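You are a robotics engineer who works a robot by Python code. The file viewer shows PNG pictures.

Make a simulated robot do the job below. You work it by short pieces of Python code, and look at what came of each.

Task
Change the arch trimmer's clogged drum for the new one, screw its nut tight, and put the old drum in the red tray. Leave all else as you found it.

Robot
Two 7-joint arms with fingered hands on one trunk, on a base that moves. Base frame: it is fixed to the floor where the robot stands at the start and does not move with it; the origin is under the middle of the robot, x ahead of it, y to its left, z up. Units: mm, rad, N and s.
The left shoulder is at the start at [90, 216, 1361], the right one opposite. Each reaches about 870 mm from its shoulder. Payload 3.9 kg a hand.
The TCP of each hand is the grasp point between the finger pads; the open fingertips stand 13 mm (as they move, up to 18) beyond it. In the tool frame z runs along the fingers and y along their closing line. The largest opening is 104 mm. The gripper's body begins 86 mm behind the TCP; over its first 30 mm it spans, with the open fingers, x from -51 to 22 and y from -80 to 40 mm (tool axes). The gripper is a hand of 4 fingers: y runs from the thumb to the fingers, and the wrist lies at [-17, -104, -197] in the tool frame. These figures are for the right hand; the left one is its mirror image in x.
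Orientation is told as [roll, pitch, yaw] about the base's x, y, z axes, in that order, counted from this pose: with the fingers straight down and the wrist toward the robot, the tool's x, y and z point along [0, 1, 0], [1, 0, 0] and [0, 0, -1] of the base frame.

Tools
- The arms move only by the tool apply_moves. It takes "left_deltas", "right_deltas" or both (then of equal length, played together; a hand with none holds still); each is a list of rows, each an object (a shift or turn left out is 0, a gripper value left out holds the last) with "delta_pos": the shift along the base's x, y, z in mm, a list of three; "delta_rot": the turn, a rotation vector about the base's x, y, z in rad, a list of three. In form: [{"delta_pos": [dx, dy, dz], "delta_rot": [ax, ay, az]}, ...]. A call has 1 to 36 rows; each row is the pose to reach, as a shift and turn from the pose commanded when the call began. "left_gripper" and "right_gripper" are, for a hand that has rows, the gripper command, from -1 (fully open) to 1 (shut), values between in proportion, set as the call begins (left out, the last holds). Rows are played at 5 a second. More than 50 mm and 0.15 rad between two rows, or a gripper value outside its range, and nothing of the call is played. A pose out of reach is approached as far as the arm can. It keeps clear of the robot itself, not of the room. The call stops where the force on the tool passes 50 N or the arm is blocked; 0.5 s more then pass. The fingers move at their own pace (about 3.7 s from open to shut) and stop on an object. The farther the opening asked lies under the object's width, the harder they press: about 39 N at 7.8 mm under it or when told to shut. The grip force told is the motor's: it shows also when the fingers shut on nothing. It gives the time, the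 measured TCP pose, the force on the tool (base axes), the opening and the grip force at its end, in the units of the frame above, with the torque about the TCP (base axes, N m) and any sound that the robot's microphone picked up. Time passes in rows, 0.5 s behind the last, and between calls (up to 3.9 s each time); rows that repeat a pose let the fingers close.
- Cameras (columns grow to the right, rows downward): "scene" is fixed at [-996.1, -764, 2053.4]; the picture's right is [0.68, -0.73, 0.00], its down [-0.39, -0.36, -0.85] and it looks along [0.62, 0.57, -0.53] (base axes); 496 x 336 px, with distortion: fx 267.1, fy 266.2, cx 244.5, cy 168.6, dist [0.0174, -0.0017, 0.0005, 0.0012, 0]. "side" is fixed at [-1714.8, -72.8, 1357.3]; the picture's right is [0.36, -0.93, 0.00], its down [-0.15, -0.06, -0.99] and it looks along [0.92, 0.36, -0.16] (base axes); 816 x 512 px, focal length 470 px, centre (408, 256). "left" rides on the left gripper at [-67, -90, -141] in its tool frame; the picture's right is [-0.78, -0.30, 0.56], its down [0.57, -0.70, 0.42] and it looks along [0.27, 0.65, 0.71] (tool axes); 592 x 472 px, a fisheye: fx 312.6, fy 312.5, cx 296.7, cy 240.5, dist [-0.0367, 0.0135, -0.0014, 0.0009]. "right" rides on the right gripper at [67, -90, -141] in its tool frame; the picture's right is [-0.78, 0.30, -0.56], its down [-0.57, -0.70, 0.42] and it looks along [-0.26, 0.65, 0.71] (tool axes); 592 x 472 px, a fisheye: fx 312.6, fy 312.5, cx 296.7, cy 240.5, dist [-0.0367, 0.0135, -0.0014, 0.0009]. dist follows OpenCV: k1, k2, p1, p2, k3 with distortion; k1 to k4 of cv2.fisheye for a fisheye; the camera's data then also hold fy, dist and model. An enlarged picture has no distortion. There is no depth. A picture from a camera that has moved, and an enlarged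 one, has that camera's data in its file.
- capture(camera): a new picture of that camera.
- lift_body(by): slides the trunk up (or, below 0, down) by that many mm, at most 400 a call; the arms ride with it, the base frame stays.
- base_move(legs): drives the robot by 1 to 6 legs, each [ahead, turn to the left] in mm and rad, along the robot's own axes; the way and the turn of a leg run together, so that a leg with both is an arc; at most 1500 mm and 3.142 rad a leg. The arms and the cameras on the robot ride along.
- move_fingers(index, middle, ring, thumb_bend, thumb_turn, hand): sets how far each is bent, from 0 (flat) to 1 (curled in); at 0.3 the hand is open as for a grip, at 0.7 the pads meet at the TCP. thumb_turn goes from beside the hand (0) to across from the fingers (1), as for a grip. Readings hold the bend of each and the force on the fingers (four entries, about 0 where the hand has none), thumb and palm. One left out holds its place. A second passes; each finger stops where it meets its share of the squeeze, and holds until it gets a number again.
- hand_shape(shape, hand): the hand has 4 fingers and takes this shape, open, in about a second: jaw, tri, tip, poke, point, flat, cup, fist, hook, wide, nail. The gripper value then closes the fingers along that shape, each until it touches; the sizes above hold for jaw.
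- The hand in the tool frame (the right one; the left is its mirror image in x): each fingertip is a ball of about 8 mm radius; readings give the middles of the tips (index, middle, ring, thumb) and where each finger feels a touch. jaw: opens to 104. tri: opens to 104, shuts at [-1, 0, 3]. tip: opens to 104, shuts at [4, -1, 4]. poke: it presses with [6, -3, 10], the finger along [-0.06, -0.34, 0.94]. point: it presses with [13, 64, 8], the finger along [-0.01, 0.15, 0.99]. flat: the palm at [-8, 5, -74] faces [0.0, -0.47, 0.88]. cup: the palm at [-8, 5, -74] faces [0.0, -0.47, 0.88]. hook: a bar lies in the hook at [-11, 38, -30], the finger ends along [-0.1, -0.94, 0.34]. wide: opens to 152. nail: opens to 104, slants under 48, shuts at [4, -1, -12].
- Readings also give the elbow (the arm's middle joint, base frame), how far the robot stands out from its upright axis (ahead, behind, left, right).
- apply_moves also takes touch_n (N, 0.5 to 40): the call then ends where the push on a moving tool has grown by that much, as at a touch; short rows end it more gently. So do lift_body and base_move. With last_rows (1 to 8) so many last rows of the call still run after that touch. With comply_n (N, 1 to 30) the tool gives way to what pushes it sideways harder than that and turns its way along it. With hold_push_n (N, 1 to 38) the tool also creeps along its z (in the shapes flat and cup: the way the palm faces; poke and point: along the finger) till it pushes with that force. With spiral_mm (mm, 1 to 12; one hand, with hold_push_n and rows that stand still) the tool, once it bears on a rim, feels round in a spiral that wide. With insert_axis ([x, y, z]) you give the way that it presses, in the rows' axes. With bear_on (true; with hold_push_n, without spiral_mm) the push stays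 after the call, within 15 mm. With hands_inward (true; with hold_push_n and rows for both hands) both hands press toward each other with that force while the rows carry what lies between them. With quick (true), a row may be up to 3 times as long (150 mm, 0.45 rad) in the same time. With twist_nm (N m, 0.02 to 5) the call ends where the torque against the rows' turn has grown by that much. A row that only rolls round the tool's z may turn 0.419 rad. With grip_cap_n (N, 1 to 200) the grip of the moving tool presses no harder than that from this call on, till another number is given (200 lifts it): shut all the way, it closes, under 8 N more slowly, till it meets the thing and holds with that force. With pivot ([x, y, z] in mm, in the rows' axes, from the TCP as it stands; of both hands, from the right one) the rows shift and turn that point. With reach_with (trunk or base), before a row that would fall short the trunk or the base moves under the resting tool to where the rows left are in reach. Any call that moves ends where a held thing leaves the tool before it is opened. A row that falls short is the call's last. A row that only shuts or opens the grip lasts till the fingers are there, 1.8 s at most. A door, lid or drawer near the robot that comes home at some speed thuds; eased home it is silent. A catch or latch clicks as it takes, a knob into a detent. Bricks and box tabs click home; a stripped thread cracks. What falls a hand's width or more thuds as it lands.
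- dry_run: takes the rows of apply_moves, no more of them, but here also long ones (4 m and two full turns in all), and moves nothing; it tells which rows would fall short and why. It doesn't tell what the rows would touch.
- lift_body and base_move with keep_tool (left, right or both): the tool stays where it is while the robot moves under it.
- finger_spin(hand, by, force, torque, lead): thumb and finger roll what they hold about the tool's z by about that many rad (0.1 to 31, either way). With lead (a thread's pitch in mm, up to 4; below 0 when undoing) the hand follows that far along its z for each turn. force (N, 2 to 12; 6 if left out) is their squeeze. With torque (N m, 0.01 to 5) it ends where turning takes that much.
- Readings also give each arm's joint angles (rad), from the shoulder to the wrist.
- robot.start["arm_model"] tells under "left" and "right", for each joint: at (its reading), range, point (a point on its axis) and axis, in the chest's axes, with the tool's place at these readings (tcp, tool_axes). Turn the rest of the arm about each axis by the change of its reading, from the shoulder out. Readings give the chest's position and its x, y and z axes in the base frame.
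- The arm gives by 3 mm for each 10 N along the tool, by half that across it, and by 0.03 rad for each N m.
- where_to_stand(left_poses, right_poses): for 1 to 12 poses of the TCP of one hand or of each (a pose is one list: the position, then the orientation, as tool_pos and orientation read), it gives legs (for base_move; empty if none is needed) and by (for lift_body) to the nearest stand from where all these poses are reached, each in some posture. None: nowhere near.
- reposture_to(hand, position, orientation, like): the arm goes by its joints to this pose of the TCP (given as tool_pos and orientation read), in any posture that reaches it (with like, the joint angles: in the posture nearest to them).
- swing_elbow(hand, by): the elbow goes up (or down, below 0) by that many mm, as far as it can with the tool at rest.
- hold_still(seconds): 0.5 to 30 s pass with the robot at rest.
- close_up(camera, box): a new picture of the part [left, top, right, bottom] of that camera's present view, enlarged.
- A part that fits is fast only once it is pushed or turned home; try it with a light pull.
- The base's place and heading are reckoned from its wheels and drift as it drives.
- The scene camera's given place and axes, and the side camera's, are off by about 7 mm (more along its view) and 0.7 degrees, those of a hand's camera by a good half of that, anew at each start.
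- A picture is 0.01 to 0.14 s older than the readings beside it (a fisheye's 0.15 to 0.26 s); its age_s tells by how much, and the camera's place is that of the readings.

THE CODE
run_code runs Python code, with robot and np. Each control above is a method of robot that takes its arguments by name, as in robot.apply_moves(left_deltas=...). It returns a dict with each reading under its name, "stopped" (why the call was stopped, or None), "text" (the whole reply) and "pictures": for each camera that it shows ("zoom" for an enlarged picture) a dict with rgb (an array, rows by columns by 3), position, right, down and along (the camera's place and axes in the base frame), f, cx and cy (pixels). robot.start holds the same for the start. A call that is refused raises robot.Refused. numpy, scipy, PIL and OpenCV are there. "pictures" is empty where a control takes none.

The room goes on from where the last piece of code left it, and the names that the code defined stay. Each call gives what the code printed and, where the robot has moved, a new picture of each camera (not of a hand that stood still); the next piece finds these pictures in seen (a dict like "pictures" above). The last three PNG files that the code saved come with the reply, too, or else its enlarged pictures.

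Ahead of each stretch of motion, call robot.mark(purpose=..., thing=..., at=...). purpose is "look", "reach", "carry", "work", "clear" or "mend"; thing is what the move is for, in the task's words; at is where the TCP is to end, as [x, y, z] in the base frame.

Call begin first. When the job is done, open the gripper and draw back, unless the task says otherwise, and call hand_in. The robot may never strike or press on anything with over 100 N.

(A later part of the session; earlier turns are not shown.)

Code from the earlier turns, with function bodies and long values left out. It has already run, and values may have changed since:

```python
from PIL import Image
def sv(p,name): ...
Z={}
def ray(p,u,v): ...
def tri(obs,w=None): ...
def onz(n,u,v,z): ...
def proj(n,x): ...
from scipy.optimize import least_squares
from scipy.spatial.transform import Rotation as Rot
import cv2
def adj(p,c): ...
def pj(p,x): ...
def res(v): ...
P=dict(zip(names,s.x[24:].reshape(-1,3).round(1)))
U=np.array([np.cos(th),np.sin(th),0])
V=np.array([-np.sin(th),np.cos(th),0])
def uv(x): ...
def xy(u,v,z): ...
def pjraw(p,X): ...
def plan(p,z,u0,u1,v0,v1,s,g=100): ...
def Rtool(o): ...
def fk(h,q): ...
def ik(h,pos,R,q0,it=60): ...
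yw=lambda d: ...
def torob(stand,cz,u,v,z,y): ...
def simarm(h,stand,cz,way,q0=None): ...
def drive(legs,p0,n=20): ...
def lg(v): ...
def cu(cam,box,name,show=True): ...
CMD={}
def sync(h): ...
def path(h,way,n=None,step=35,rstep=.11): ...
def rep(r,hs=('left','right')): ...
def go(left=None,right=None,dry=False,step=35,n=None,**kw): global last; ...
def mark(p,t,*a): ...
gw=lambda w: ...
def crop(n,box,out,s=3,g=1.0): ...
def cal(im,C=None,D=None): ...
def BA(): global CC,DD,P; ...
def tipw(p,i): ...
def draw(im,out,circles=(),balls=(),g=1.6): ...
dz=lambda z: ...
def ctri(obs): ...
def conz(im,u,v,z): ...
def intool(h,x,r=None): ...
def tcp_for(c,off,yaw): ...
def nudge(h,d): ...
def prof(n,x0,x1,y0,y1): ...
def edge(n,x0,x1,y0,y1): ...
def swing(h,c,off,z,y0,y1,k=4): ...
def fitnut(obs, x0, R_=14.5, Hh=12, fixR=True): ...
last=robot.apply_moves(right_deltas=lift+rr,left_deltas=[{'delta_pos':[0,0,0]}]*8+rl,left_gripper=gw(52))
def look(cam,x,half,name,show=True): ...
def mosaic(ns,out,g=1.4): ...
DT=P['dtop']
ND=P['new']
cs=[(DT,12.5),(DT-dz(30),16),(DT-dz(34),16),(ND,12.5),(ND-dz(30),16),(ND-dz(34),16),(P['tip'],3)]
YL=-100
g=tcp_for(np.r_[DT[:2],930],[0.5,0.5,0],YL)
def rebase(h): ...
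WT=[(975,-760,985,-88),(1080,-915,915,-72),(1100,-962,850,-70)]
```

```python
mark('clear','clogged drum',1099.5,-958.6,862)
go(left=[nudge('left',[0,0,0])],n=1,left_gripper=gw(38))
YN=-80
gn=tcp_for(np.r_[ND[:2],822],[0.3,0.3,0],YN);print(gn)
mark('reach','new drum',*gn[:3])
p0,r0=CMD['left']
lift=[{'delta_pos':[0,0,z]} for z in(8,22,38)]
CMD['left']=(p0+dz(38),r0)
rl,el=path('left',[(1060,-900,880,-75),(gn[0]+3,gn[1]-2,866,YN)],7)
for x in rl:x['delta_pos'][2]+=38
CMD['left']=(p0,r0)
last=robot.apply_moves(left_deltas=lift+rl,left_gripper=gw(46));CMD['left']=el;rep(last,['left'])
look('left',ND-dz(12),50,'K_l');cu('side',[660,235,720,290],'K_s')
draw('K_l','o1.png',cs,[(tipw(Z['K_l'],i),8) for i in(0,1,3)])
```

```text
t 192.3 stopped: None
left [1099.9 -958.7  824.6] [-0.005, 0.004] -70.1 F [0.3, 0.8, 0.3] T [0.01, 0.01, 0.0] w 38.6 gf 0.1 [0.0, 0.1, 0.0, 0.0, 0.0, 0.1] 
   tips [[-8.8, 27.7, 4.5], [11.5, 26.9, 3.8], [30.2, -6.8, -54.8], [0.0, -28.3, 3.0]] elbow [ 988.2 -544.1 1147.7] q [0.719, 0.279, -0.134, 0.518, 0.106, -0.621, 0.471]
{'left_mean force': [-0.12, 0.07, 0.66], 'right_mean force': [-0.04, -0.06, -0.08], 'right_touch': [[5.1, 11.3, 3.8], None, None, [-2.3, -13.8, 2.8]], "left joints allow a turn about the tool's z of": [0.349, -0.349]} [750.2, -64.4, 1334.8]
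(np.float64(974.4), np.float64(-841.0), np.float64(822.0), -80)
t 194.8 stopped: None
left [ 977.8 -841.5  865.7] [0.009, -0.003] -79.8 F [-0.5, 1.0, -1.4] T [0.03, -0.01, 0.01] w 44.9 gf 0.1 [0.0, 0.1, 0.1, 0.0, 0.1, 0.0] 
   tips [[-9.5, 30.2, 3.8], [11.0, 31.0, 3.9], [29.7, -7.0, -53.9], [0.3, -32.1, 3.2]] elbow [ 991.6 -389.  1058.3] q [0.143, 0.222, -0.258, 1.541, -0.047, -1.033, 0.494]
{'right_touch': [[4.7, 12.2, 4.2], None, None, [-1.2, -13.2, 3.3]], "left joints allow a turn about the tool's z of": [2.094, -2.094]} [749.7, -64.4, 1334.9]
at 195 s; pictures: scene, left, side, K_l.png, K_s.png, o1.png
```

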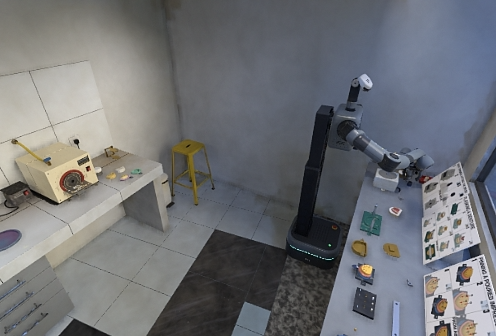

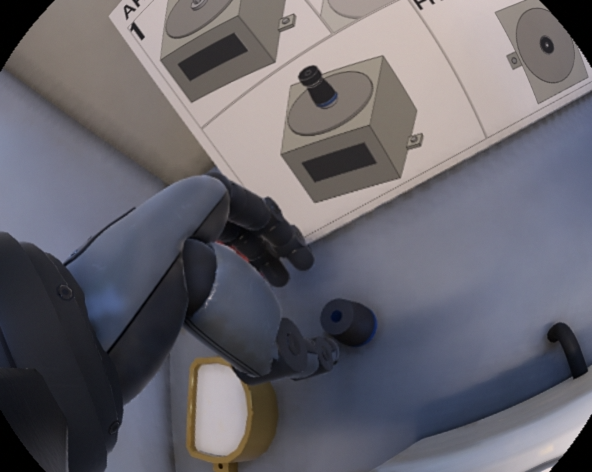

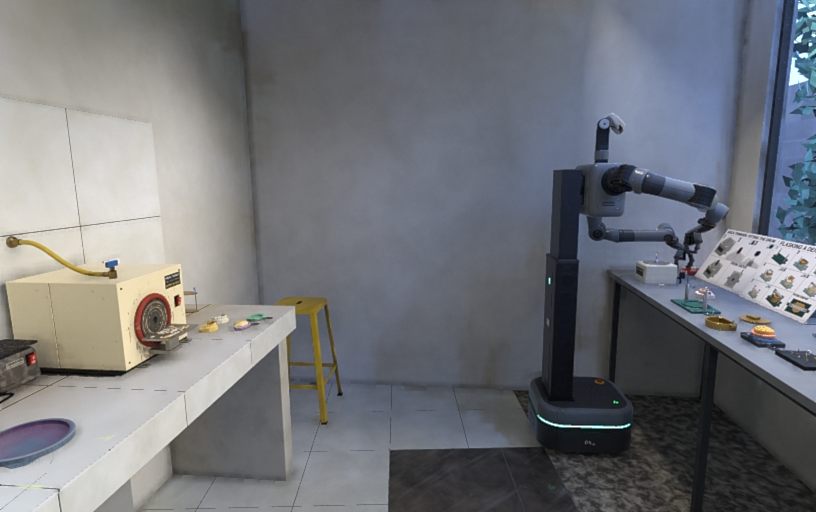

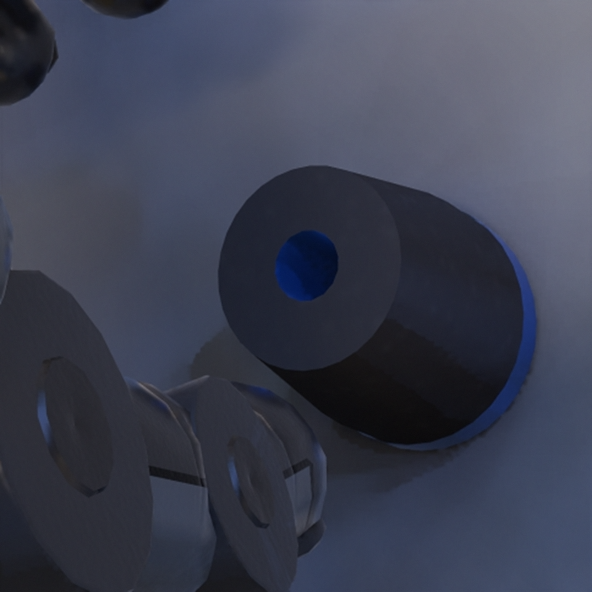

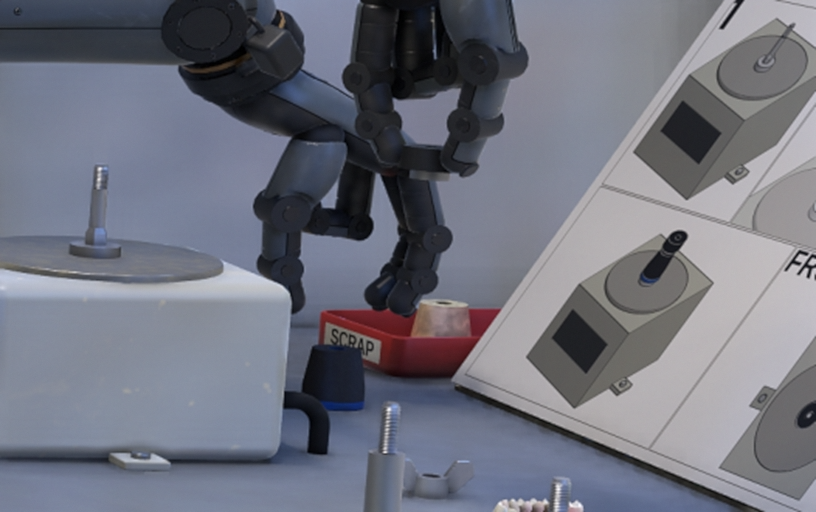

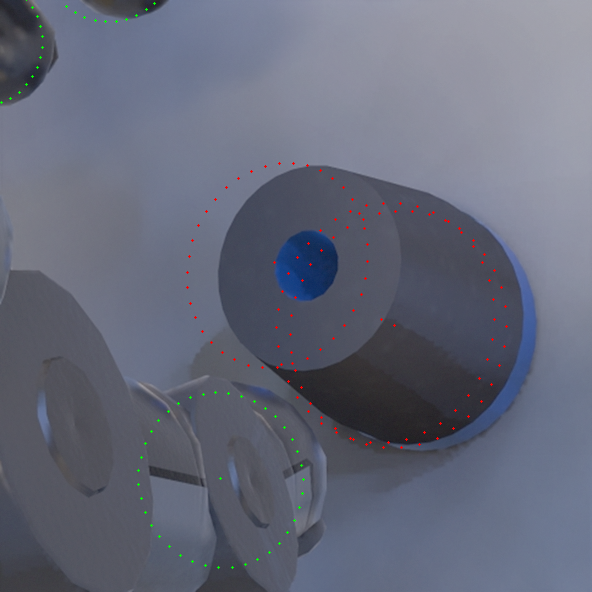

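```python
x=conz('K_l',307,265.5,833.5);print(uv(x),uv(ND))
print(uv(ctri([('K_l',307,265.5),('K_s',336,347)])[0]),ctri([('K_l',307,265.5),('K_s',336,347)])[1])
for n in('G_l','K_l','B_l2'):
    p=Z[n];Rt=Rtool(p['to']);print(n,(Rt.T@(p['position']-p['tp'])).round(1),(Rt.T@p['along']).round(4),(Rt.T@p['right']).round(4))
r=robot.capture(camera='left');print(r['text'][:300],r['pictures']['left']['position'],Z['K_l']['position'])
```

```text
[ 970.3 -839.   833.5] [ 974.7 -841.3  832.8]
[ 970.3 -839.2  833.5] [0.3, 0.3]
G_l [ -68.9  -91.8 -140.1] [0.2661 0.6477 0.714 ] [-0.7769 -0.2943  0.5566]
K_l [ -69.3  -91.3 -139.5] [0.2613 0.6497 0.7139] [-0.777  -0.2972  0.555 ]
B_l2 [ -67.9  -90.9 -140.3] [0.2634 0.6489 0.7138] [-0.7774 -0.2953  0.5553]
taken [1060.2 -505.  1004.3] [1060.2 -505.  1004.3]
at 195 s; pictures: none, as the robot has not moved
```

```python
ND=xy(970.6,-839.2,833.5)
gn=tcp_for(np.r_[ND[:2],822],[0.3,0.8,0],YN)
sync('left')
mark('reach','new drum',*gn[:3])
go(left=[(gn[0]+.5,gn[1],848,YN),gn],step=14)
look('left',ND-dz(12),50,'L_l',False)
cs2=[(ND,12.5),(ND-dz(34),16)]
draw('L_l','o1.png',cs2,[(tipw(Z['L_l'],i),8) for i in(0,1,3)]);print(intool('left',ND))
draw('H_l','o2.png',cs,[(tipw(Z['H_l'],i),8) for i in(0,1,3)]);cu('side',[660,235,720,290],'L_s')
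```

```text
t 196.0 stopped: None
left [ 969.3 -838.9  822.5] [-0.003, 0.004] -79.8 F [-0.2, -0.3, -0.1] T [-0.01, -0.03, -0.02] w 44.9 gf 0.0 [0.0, 0.0, 0.1, 0.1, 0.0, 0.0] 
   tips [[-9.5, 30.2, 3.8], [11.0, 31.0, 3.9], [29.7, -7.0, -53.9], [0.3, -32.1, 3.2]] elbow [ 992.7 -387.3 1054.6] q [0.145, 0.22, -0.298, 1.415, -0.063, -0.913, 0.55]
{'right_touch': [[5.1, 12.1, 4.2], None, None, [-1.8, -12.6, 3.1]], "left joints allow a turn about the tool's z of": [1.92, -1.92]} [750.1, -64.5, 1334.9]
[  1.2   0.5 -11. ]
at 196 s; pictures: scene, left, side, o1.png, o2.png, L_s.png
```

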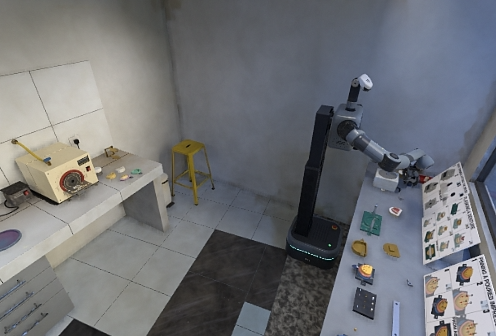

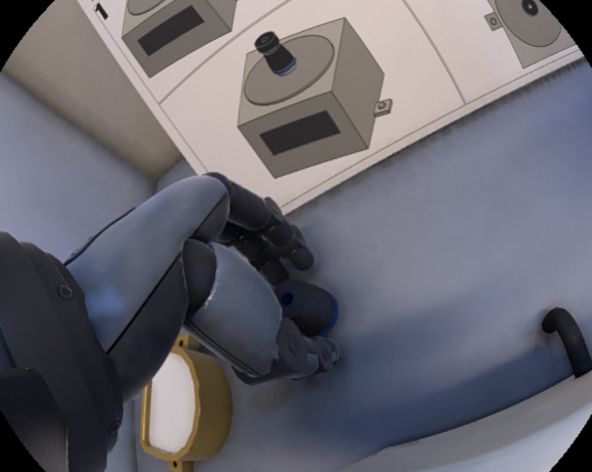

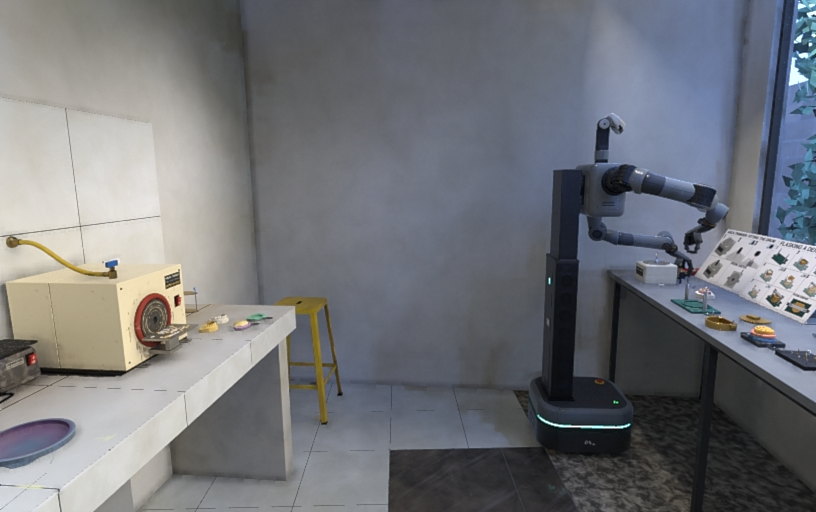

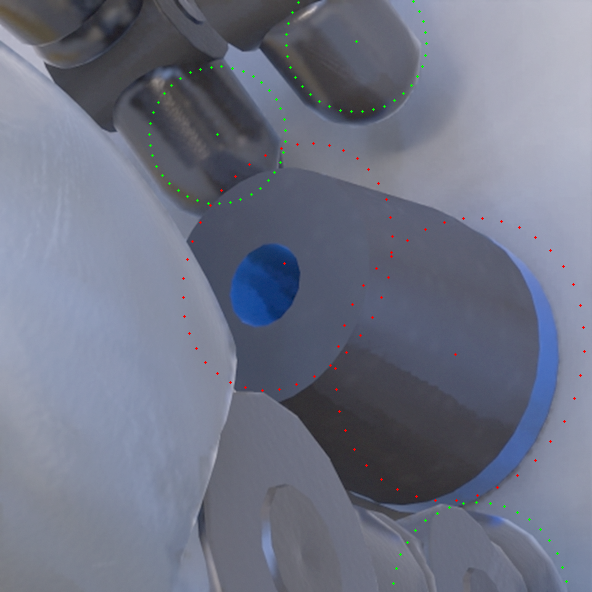

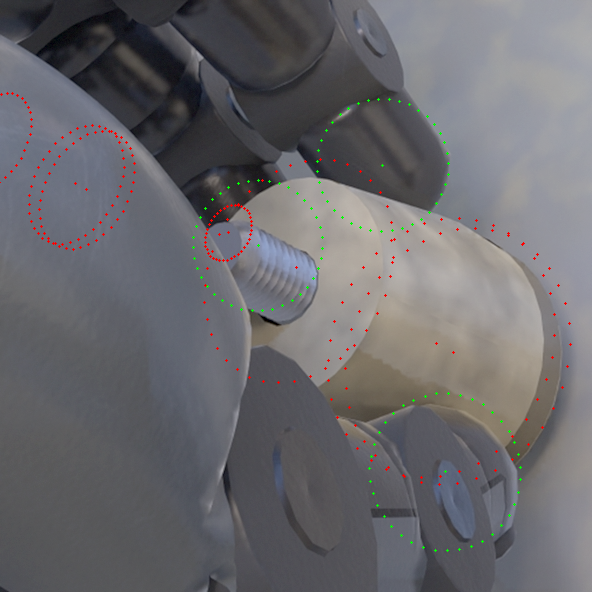

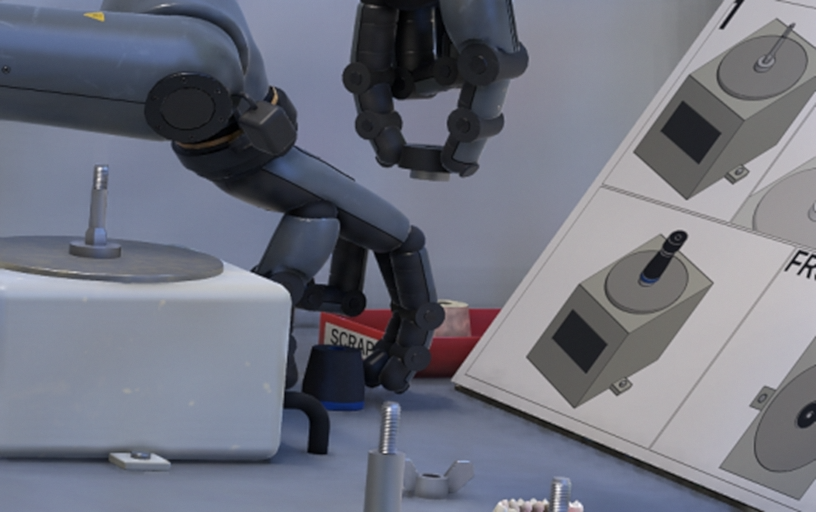

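```python
go(left=[nudge('left',U*.8-dz(.5))],n=1,left_gripper=1,grip_cap_n=14)
assert min(last['left_finger forces'][i] for i in(0,1,4))>2
gs=tcp_for(np.r_[DT[:2],983],[0.3,0.5,0],YN);print(gs)
mark('carry','new drum',*gs[:3])
go(left=[(968,-832,890,YN),(940,-780,970,YN),(905,-705,992,YN),gs],step=28)
look('right',P['tip']+dz(12),45,'M_r');cu('side',[635,235,685,275],'M_s');look('left',P['tip']+dz(12),50,'M_l')
```

```text
t 197.9 stopped: None
left [ 969.7 -839.   822.4] [-0.003, 0.002] -79.8 F [0.2, -0.6, -0.3] T [0.0, -0.02, -0.01] w 23.9 gf 10.2 [3.8, 4.6, 0.0, 0.1, 8.2, 0.1] 
   tips [[-8.2, 17.6, 3.5], [11.8, 18.8, 4.8], [29.6, -6.9, -60.4], [0.2, -20.3, 2.9]] elbow [ 992.7 -387.3 1054.6] q [0.145, 0.22, -0.297, 1.415, -0.065, -0.911, 0.55]
{'left_touch': [[-5.4, 12.4, 4.3], [7.5, 14.2, 5.3], None, [0.6, -13.7, 3.9]], 'right_touch': [[5.4, 11.6, 4.0], None, None, [-1.1, -13.6, 3.0]], "left joints allow a turn about the tool's z of": [1.745, -1.92]} [750.2, -64.4, 1334.9]
(np.float64(884.5), np.float64(-665.7), np.float64(983.0), -80)
t 201.0 stopped: None
left [ 885.6 -665.3  984.4] [-0.003, 0.001] -79.8 F [0.1, 0.7, -1.0] T [-0.02, 0.02, -0.01] w 20.4 gf 13.8 [5.7, 6.6, 0.0, 0.0, 11.7, 0.0] 
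   tips [[-7.8, 16.8, 3.2], [10.4, 17.5, 3.8], [29.1, -4.4, -63.6], [0.3, -19.7, 3.3]] elbow [ 975.9 -251.1 1053.2] q [-0.291, 0.225, -0.552, 2.332, -0.325, -1.443, 0.606]
{'left_touch': [[-6.6, 11.8, 4.8], [8.0, 14.1, 6.9], None, [2.4, -15.1, 3.4]], 'right_touch': [[5.4, 11.3, 3.4], None, None, [-1.3, -12.4, 2.8]], "left joints allow a turn about the tool's z of": [4.712, -0.873]} [750.1, -64.1, 1335.2]
at 201 s; pictures: scene, left, side, M_r.png, M_s.png, M_l.png
```

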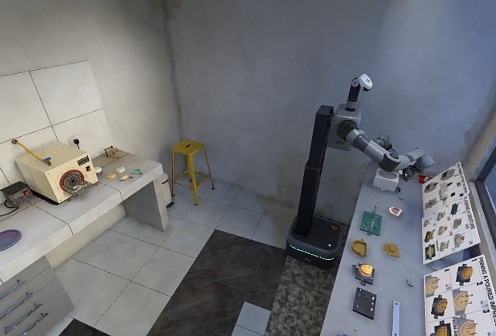

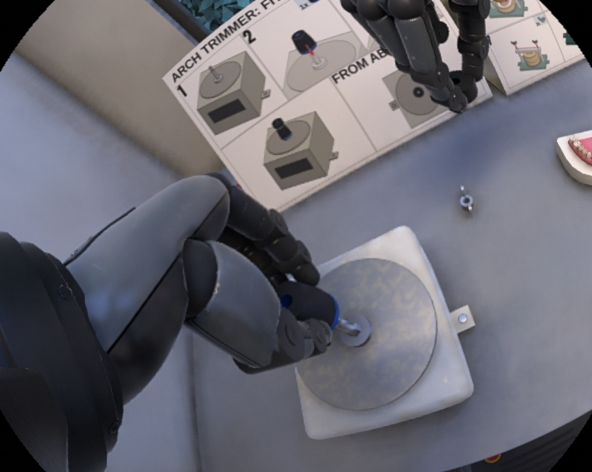

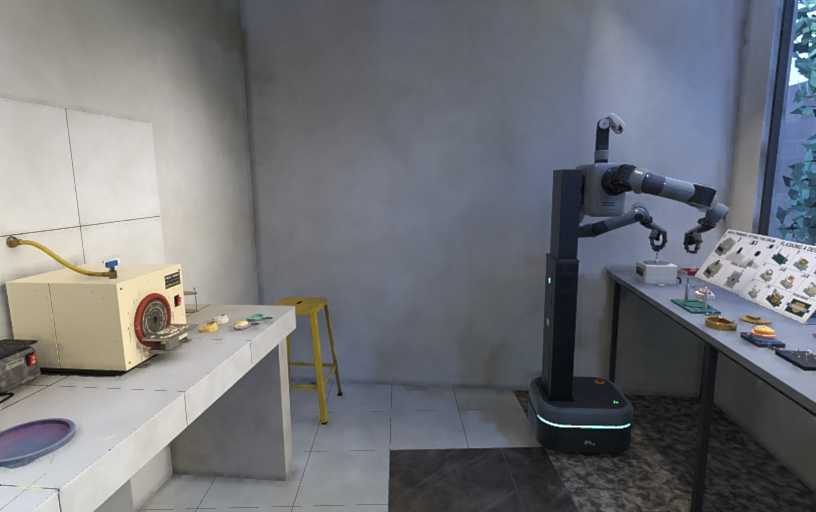

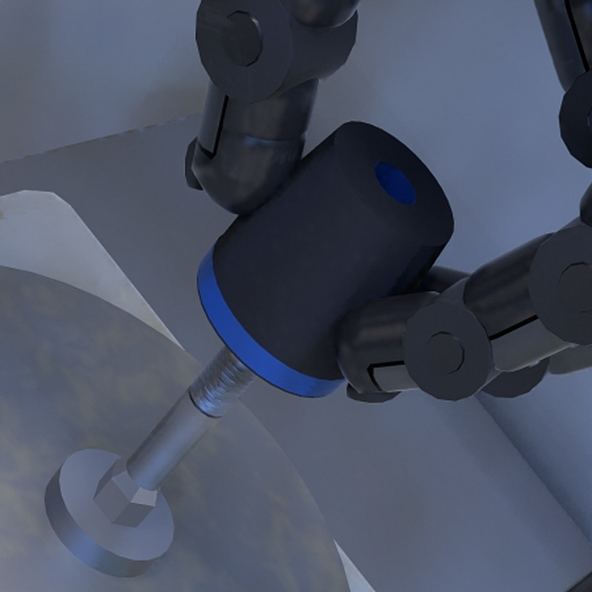

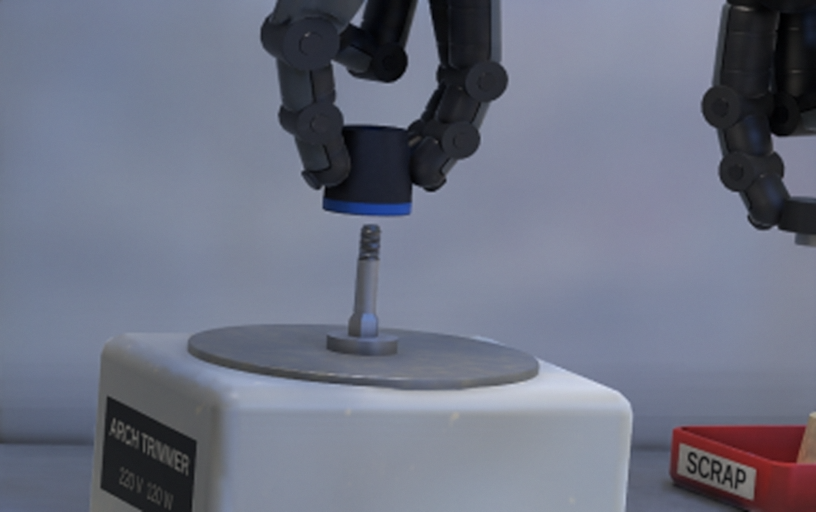

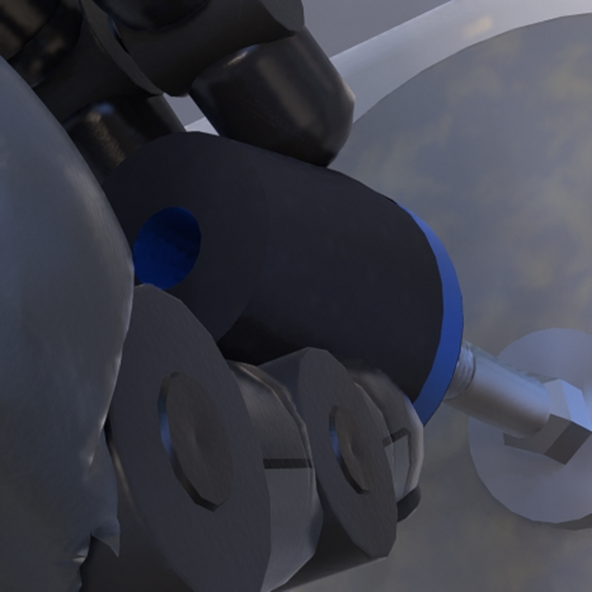

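```python
def circd(p,c,n,r_,uvs):
    e1=np.cross(n,[1,0,0]);e1/=np.linalg.norm(e1);e2=np.cross(n,e1);t=np.linspace(0,2*np.pi,721)
    X=c+r_*(np.outer(np.cos(t),e1)+np.outer(np.sin(t),e2));q=X-p['position'];a=q@p['along']
    Q=np.c_[p['cx']+p['f']*(q@p['right'])/a,p['cy']+p['f']*(q@p['down'])/a];o=[]
    for w in uvs:
        i=min(np.argmin(((Q-w)**2).sum(1)),719);tg=Q[i+1]-Q[i];tg/=np.linalg.norm(tg);d=w-Q[i];o.append(tg[0]*d[1]-tg[1]*d[0])
    return np.array(o)
ez=np.array([0,0,1.]);COL=np.r_[DT[:2],908]
def localcam(im,rim=None,point=None):
    p=cal(im)
    def sh(v):
        q=dict(p);q['cx']=p['cx']+v[0];q['cy']=p['cy']+v[1];return q
    if point is not None: return sh(np.array(point[1])-pj(p,point[0]))
    s=least_squares(lambda v:circd(sh(v),COL,ez,v[2],np.array(rim,float)),[0,0,12.5],diff_step=1e-3,x_scale=1.);print(im,s.x.round(1),s.fun.round(1));return sh(s.x)
cr=localcam('M_r',[(59,478),(70,453),(90,449),(117,456),(173,520),(167,550),(143,561),(105,548),(72,515)])
cl=localcam('M_l',[(468,435),(481,480),(520,515),(558,523),(520,339),(560,328),(590,334)])
csd=localcam('M_s',point=(np.r_[DT[:2],953.8],(371.5,226)))
def fitdrum(views,x0):
    def res(v):
        n=Rot.from_rotvec([v[3],v[4],0]).apply(ez);o=[]
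        for p,top,rim in views:
            if top is not None:o+=list(pj(p,v[:3]+34*n)-top)
            o+=list(circd(p,v[:3],n,16,np.array(rim,float)))
        return o
    s=least_squares(res,np.r_[x0,0,0],x_scale=[1,1,1,.02,.02]);n=Rot.from_rotvec([s.x[3],s.x[4],0]).apply(ez)
    print('bottom',uv(s.x[:3]),'tilt',np.degrees([n@U,n@V]).round(1),np.round(s.fun,1));return s.x[:3],n
b_,n_=fitdrum([(cr,(395,183),[(197,280),(203,310),(222,343),(250,371),(282,390),(312,398),(335,390)]),(cl,(167,249),[(420,218),(450,258),(463,310),(458,360),(440,405)]),(csd,(378,128),[(323,208),(411,211),(367,215)])],COL+dz(54))
print(uv(COL))
```

```text
M_r [ 1.  -0.9 13. ] [ 0.2  1.7 -0.5 -1.5  0.1  0.2  0.7 -0.7 -1.2]
M_l [ 1.3 15.7 13.1] [ 0.1  0.3 -0.5  0.2 -0.3  0.3 -0. ]
bottom [ 888.6 -665.9  959.6] tilt [ 0.5 -0. ] [ 4.7  2.3  5.9  5.3  4.7  3.2  0.9 -0.7 -4.8  4.7  1.8  3.4 -0.5 -2.6
 -3.8 -3.8 -3.2  0.7  1.6  0.7 -0.9]
[ 884.9 -666.1  908. ]
at 201 s; pictures: none, as the robot has not moved
```

```python
def fitdrum(views,x0,HR=None):
    def res(v):
        n=Rot.from_rotvec([v[3],v[4],0]).apply(ez);o=[];Hh,R_=HR or v[5:7]
        for p,top,rim in views:
            if top is not None:o+=list(pj(p,v[:3]+Hh*n)-top)
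            o+=list(circd(p,v[:3],n,R_,np.array(rim,float)))
        return o+[(v[5]-33)/2,(v[6]-16)/2]
    s=least_squares(res,np.r_[x0,0,0,33,16],x_scale=[1,1,1,.02,.02,1,1]);n=Rot.from_rotvec([s.x[3],s.x[4],0]).apply(ez)
    print('bottom',uv(s.x[:3]),'tilt',np.degrees([n@U,n@V]).round(1),s.x[5:].round(1),np.round(s.fun,1),np.sqrt(np.diag(np.linalg.inv(s.jac.T@s.jac))).round(3));return s.x[:3],n
VW=[(cr,(395,183),[(197,280),(203,310),(222,343),(250,371),(282,390),(312,398),(335,390)]),(cl,(167,249),[(420,218),(450,258),(463,310),(458,360),(440,405)]),(csd,(378,128),[(323,208),(411,211),(367,215)])]
b_,n_=fitdrum(VW,COL+dz(54))
```

```text
bottom [ 888.4 -666.   959.2] tilt [0.6 0.4] [34.8 15.7] [ 5.5 -0.2  6.2  4.4  3.4  2.  -0.  -1.1 -3.7  3.6  1.   4.1 -0.5 -2.8
 -3.9 -3.4 -3.2 -0.4  3.2  1.5 -1.7  0.9 -0.2] [0.155 0.11  0.129 0.004 0.006 0.179 0.128]
at 201 s; pictures: none, as the robot has not moved
```

```python
p0,r0=CMD['left']
c=-2.9*U-0.4*V
mark('carry','new drum',*(uv(p0+c)[:2]),930)
rows=[{'delta_pos':[float(a) for a in c*k-dz(z)]} for k,z in[(.8,.5),(1,2)]+[(1,z) for z in np.arange(5,55,4.9)]]
last=robot.apply_moves(left_deltas=rows,touch_n=5);rep(last,['left']);sync('left')
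look('right',DT-dz(10),45,'N_r');cu('side',[635,235,685,275],'N_s');look('left',DT-dz(5),50,'N_l')
```

```text
t 203.6 stopped: stopped in row 10 (left hand): the force on the tool changed by as much as was asked; the commanded pose now lies on the row's line, as far along as the tool got
left [ 881.8 -665.6  952. ] [-0.003, 0.003] -79.8 F [0.1, -0.4, -0.1] T [-0.03, 0.04, -0.01] w 20.0 gf 14.2 [5.6, 6.7, 0.0, 0.0, 11.5, 0.0] 
   tips [[-7.8, 16.8, 3.2], [10.4, 17.5, 3.8], [29.1, -4.4, -63.6], [0.3, -19.7, 3.3]] elbow [ 980.6 -243.7 1060.5] q [-0.325, 0.23, -0.56, 2.257, -0.344, -1.342, 0.637]
{'left_touch': [[-5.1, 12.0, 6.0], [8.1, 14.0, 6.9], None, [1.7, -15.3, 4.5]], 'right_touch': [[5.1, 12.1, 4.3], None, None, [-1.5, -12.6, 3.7]], "left joints allow a turn about the tool's z of": [4.712, -0.698], 'stopped in row 10 (left hand)': "the force on the tool changed by as much as was asked; the commanded pose now lies on the row's line, as far along as the tool got"} [750.1, -64.3, 1335.1]
at 204 s; pictures: scene, left, side, N_r.png, N_s.png, N_l.png
```

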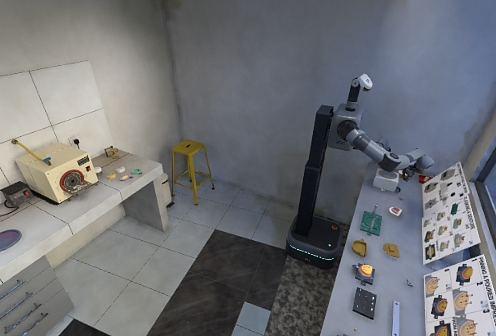

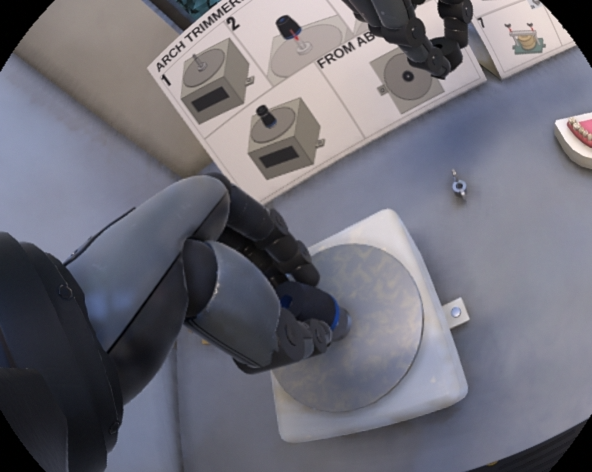

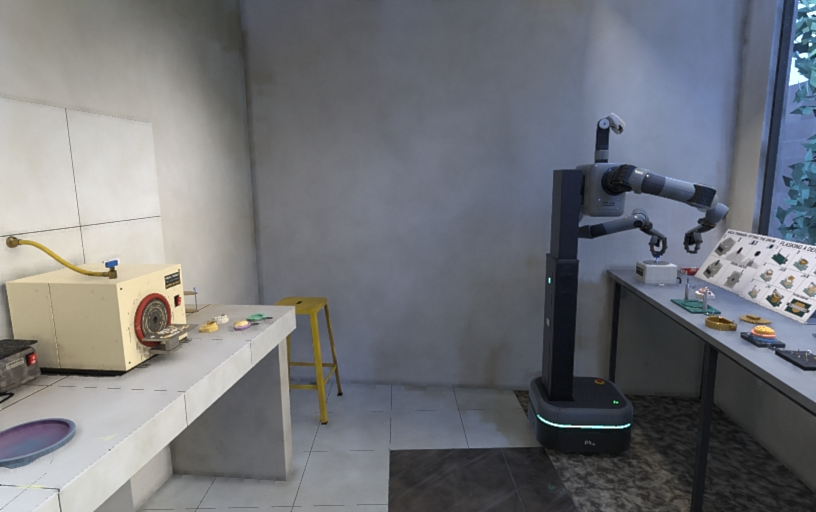

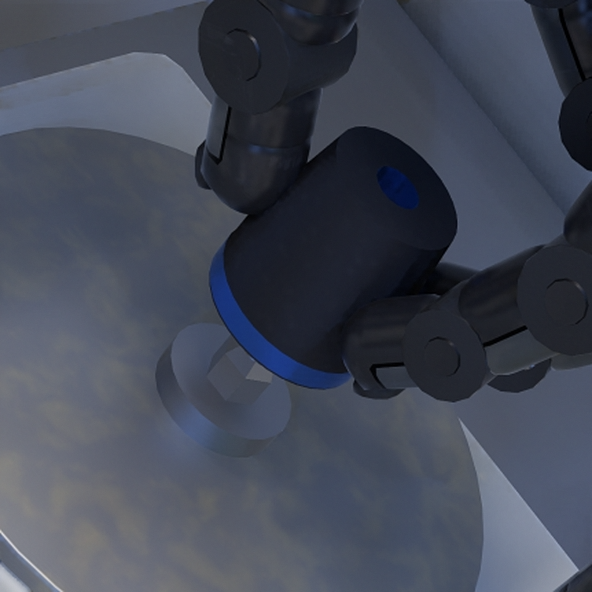

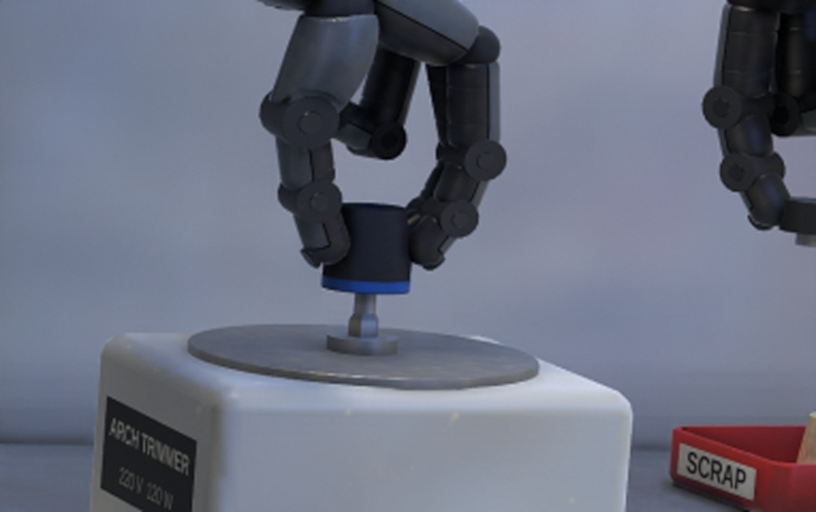

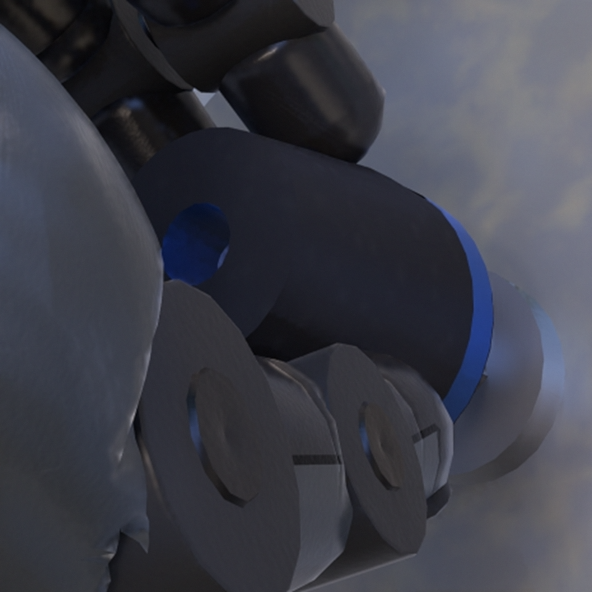

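```python
mark('work','new drum',882,-665.6,932)
last=robot.apply_moves(left_deltas=[{'delta_pos':[0,0,0]}]*9,hold_push_n=7,comply_n=2);rep(last,['left']);sync('left')
look('right',DT-dz(10),45,'O_r');cu('side',[635,235,685,275],'O_s')
```

```text
t 205.9 stopped: None
left [ 881.9 -667.2  931.5] [-0.004, -0.004] -79.8 F [1.9, -0.4, 6.0] T [0.0, -0.08, 0.0] w 20.1 gf 13.8 [5.8, 9.7, 0.0, 0.0, 12.7, 0.0] 
   tips [[-7.8, 16.8, 3.2], [10.4, 17.5, 3.8], [29.1, -4.4, -63.6], [0.3, -19.7, 3.3]] elbow [ 980.2 -235.6 1058.4] q [-0.342, 0.234, -0.562, 2.204, -0.358, -1.272, 0.66]
{'left_mean force': [0.82, -0.5, 1.21], 'left_touch': [[-6.5, 11.5, 4.9], [7.5, 14.6, 7.9], None, [1.1, -14.4, 3.6]], 'right_mean force': [0.08, -0.15, -0.06], 'right_touch': [[4.6, 11.5, 4.1], None, None, [-2.2, -13.2, 4.0]], "left joints allow a turn about the tool's z of": [4.712, -0.698]} [749.9, -63.7, 1335.2]
at 206 s; pictures: scene, left, side, O_r.png, O_s.png
```

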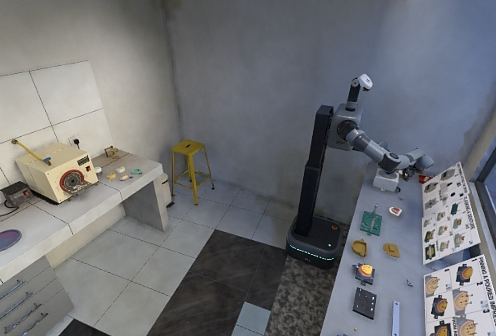

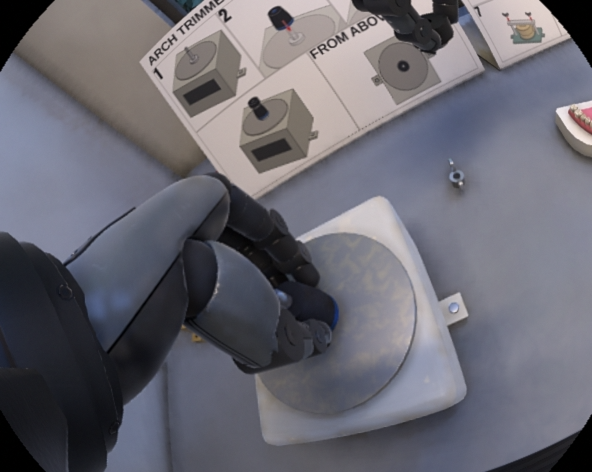

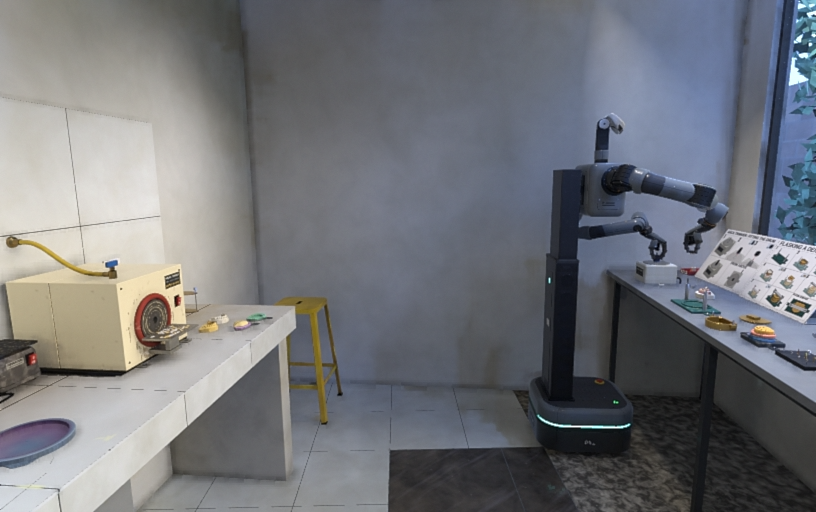

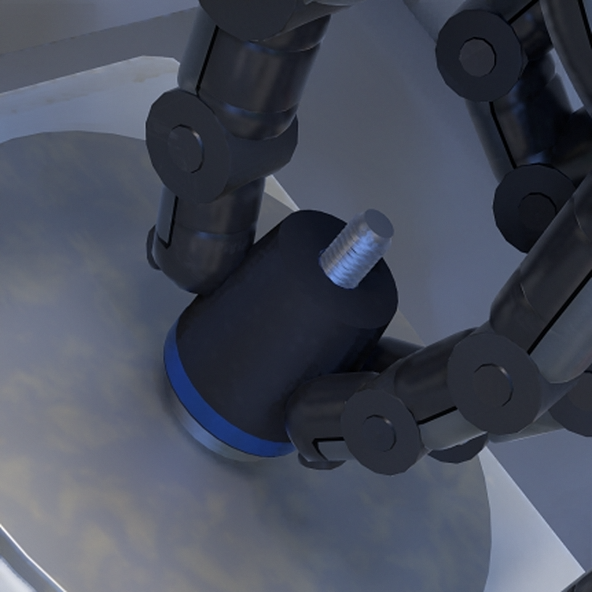

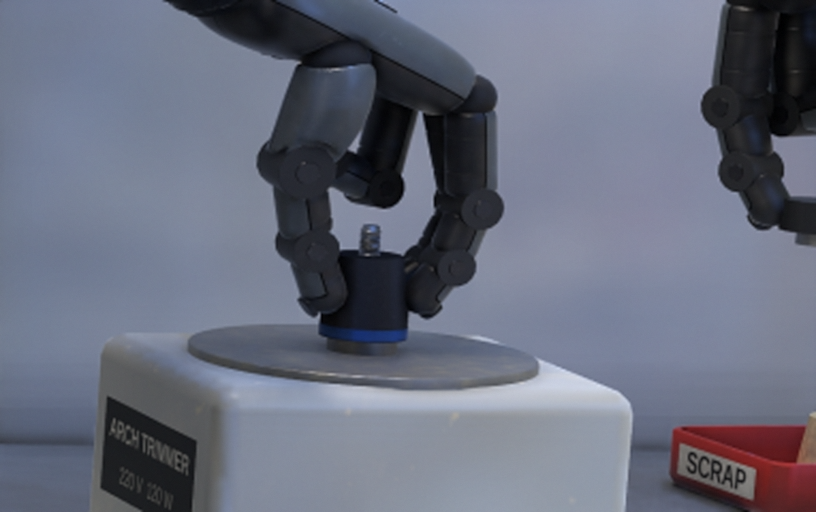

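```python
a=np.hstack([Z[n]['rgb'][210:370,300:440] for n in('G_s','O_s')]);Image.fromarray(cv2.resize(a,None,fx=4,fy=4,interpolation=cv2.INTER_CUBIC)).save('o1.png')
cu('right',[255,260,320,325],'O_r2',False);look('left',np.array(last['right_tool_pos'])-dz(8),24,'O_l2',False);cu('side',[682,242,706,260],'O_s2',False)
mosaic(['O_r2','O_l2'],'o2.png',2.2);mosaic(['O_s2'],'o3.png',1.6)
Image.fromarray(cv2.resize(a,None,fx=4,fy=4,interpolation=cv2.INTER_CUBIC)).save('o1.png')
simarm('left',(707,-258,-87.4),1335,[(882,-667,931,-80),(882,-667,980,-80),(1000,-700,975,-105),(1060,-720,940,-118)],last['left_joint angles'])
```

```text
(882, -667, 931, -80) [-0.34  0.24 -0.56  2.2  -0.35 -1.27  0.66] 0.0 elbow [ 978.8 -237.  1058.9] [  -9.  272. -276.] maxu 978.8
  (882, -667, 980, -80) [-0.29  0.22 -0.56  2.31 -0.33 -1.43  0.61] 0.0 elbow [ 975.6 -251.9 1054.7] [   6.  269. -280.] maxu 978.6
  (1000, -700, 975, -105) [-0.25  0.52 -0.1   2.27  0.48 -1.26  0.05] 0.0 elbow [1070.7 -265.7 1084.2] [  24.  363. -251.] maxu 1070.7
  (1060, -720, 940, -118) [-0.18  0.64  0.01  2.03  0.86 -1.16 -0.34] 0.0 elbow [1105.9 -286.1 1103.5] [  46.  397. -231.] maxu 1123.8
at 206 s; pictures: o2.png, o3.png, o1.png
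```

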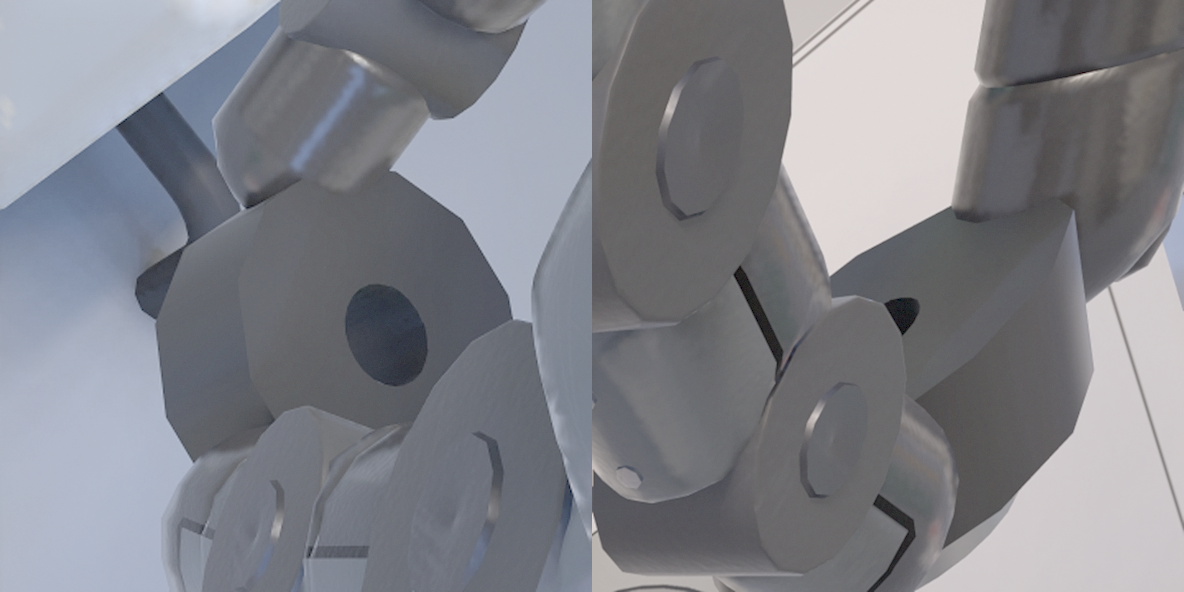

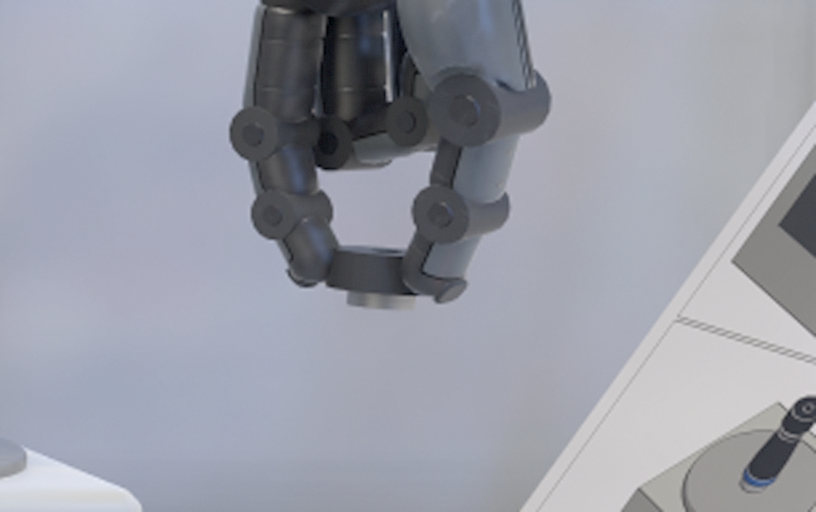

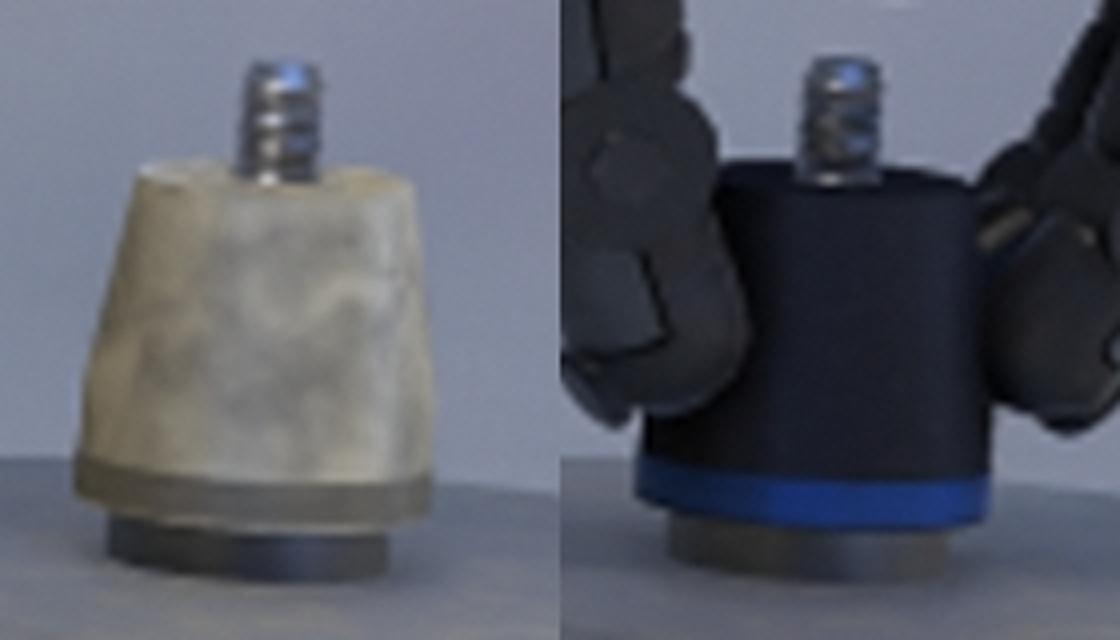

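```python
ob=[('O_r2',0,0,506,290),('O_r2',0,1,462,219),('O_r2',0,2,394,172),('O_r2',0,4,263,207),('O_r2',0,5,239,284),('O_r2',0,6,251,375),('O_r2',1,4,181,249),('O_r2',1,5,156,325),('O_r2',1,6,166,414),('O_r2',2,0,386,335)]
x0=np.array(last['right_tool_pos'])+dz(1)
Rt=Rtool(last['right_orientation'])
for Hh in(12,12.5,13):
    c_,n_=fitnut(ob,x0,R_=15,Hh=Hh);print(intool('right',c_),np.degrees(Rt.T@n_)[:2])
# check of the method on the seated nut
print('seated');
for Hh in(12,13):fitnut([('C_r',0,0,451,341),('C_r',0,1,441,276),('C_r',0,2,404,222),('C_r',0,3,355,196),('C_r',0,4,305,196),('C_r',0,5,264,230),('C_r',0,11,436,393),('C_r',0,10,396,426),('C_r',1,5,215,261),('C_r',1,6,198,312),('C_r',1,7,208,372),('C_r',1,8,242,423),('C_r',1,9,291,452),('C_r',2,0,353,309)],P['nut'],R_=15,Hh=Hh)
```

```text
[ 730.2 -768.9  988.3] axis(u,v) deg [ 2.3 -2.5] ang 22.300640867596428 15.0 [-0.1  3.3 -2.6 -1.3 -0.7 -1.1  1.9 -2.5 -1.7 -1.7 -0.5  3.3  3.4 -0.3
 -0.1 -0.7  1.1  2.6 -0.6 -1.6  0.  -0.1 -1.3]
[-4.4 -0.3  3. ] [-3.14066148  1.2582444 ]
[ 731.5 -769.2  986.7] axis(u,v) deg [ 1.5 -2.5] ang 22.298213984782535 15.0 [-0.1  2.4 -2.2 -1.5  0.1 -0.7  2.7 -1.7 -1.2 -1.3 -0.6  2.7  3.   0.8
 -0.8 -0.3 -0.1  1.9 -0.8 -2.3  0.1 -0.1 -1.9]
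[-5.1  0.8  4.6] [-2.85339861  0.53100287]
[ 732.7 -769.5  985.2] axis(u,v) deg [ 0.7 -2.4] ang 22.295197098602262 15.0 [-0.1  1.5 -1.7 -1.7  0.8 -0.3  3.4 -0.8 -0.8 -1.  -0.8  2.2  2.7  1.7
 -1.3  0.  -1.1  1.3 -1.  -3.   0.1 -0.1 -2.4]
[-5.8  1.8  6.1] [-2.53953038 -0.19624645]
seated
[ 886.  -666.6  958.4] axis(u,v) deg [-2.5  1.7] ang 17.872182682089658 15.0 [-0.3 -5.1 -2.1  0.6  0.9  4.9  1.6  2.  -0.1  1.9 -1.  -1.6  0.7 -2.1
  2.5  1.1  1.7 -4.1 -1.2 -1.9 -2.5  0.4 -0.6  2.2  2.5  0.  -2.   1.8
  0.  -0.  -0.3]
[ 886.3 -667.8  957. ] axis(u,v) deg [-2.4  3.1] ang 17.63415023460027 15.0 [ 0.4 -6.  -1.   0.2  2.1  4.9  2.7  2.5  0.9  2.6 -0.4 -1.   0.9 -3.4
  2.2 -0.5  1.3 -1.9 -1.9 -0.4 -3.6  0.9 -2.2  1.8  0.5 -0.8 -1.7  1.3
  0.  -0.  -0.8]
at 206 s; pictures: none, as the robot has not moved
```

```python
from scipy.ndimage import map_coordinates, gaussian_filter
def nutv(v,R_=15,Hh=12):
    Rm=Rot.from_rotvec([v[3],v[4],0]).as_matrix();a=v[5]+np.arange(12)*np.pi/6
    top=np.c_[R_*np.cos(a),R_*np.sin(a),0*a];return v[:3]+top@Rm.T,v[:3]+(top-dz(Hh))@Rm.T
def nutover(im,v,out,box=(130,140,550,500),s=2.5):
    p=cal(im);a=(255*(p['rgb']/255.)**(1/2.4)).astype('u1')[box[1]:box[3],box[0]:box[2]];a=cv2.resize(a,None,fx=s,fy=s,interpolation=cv2.INTER_CUBIC)
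    for X,col in zip(nutv(v),[(255,0,0),(0,255,0)]):
        for x in list(X)+[X.mean(0)]:
            q=(pj(p,x)-box[:2])*s;cv2.circle(a,(int(q[0]),int(q[1])),3,col,1)
    Image.fromarray(a).save(out)
c_,n_=fitnut(ob,x0,R_=15,Hh=12);rv=np.cross(ez,n_)
nutover('O_r2',np.r_[c_,rv[:2],np.radians(22.3)],'o1.png')
nutover('O_l2',np.r_[c_,rv[:2],np.radians(22.3)],'o2.png',(150,150,590,590),2)
nutover('O_s2',np.r_[c_,rv[:2],np.radians(22.3)],'o3.png',(290,220,480,330),5)
print({k:v for k,v in Z['O_r2'].items() if k!='rgb'})
```

```text
[ 730.2 -768.9  988.3] axis(u,v) deg [ 2.3 -2.5] ang 22.300640867596428 15.0 [-0.1  3.3 -2.6 -1.3 -0.7 -1.1  1.9 -2.5 -1.7 -1.7 -0.5  3.3  3.4 -0.3
 -0.1 -0.7  1.1  2.6 -0.6 -1.6  0.  -0.1 -1.3]
{'position': array([ 790.5, -547.1, 1130.9]), 'right': array([ 0.6897, -0.4615,  0.558 ]), 'down': array([-0.2404, -0.8728, -0.4247]), 'along': array([ 0.683 ,  0.1587, -0.7129]), 'f': 2208.4, 'cx': 363.4, 'cy': -82.1, 'age_s': 0.19, 'cam': 'right', 'tp': array([ 903. , -548.4,  991.3]), 'to': array([0.   , 0.   , 0.619]), 'tips': array([[  8. ,  15.4,   4.1],
       [-11.2,  -1.9, -56.5],
       [-30.4,  -4.1, -63.9],
       [ -2. , -17.7,   3.7]])}
at 206 s; pictures: o1.png, o2.png, o3.png
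```

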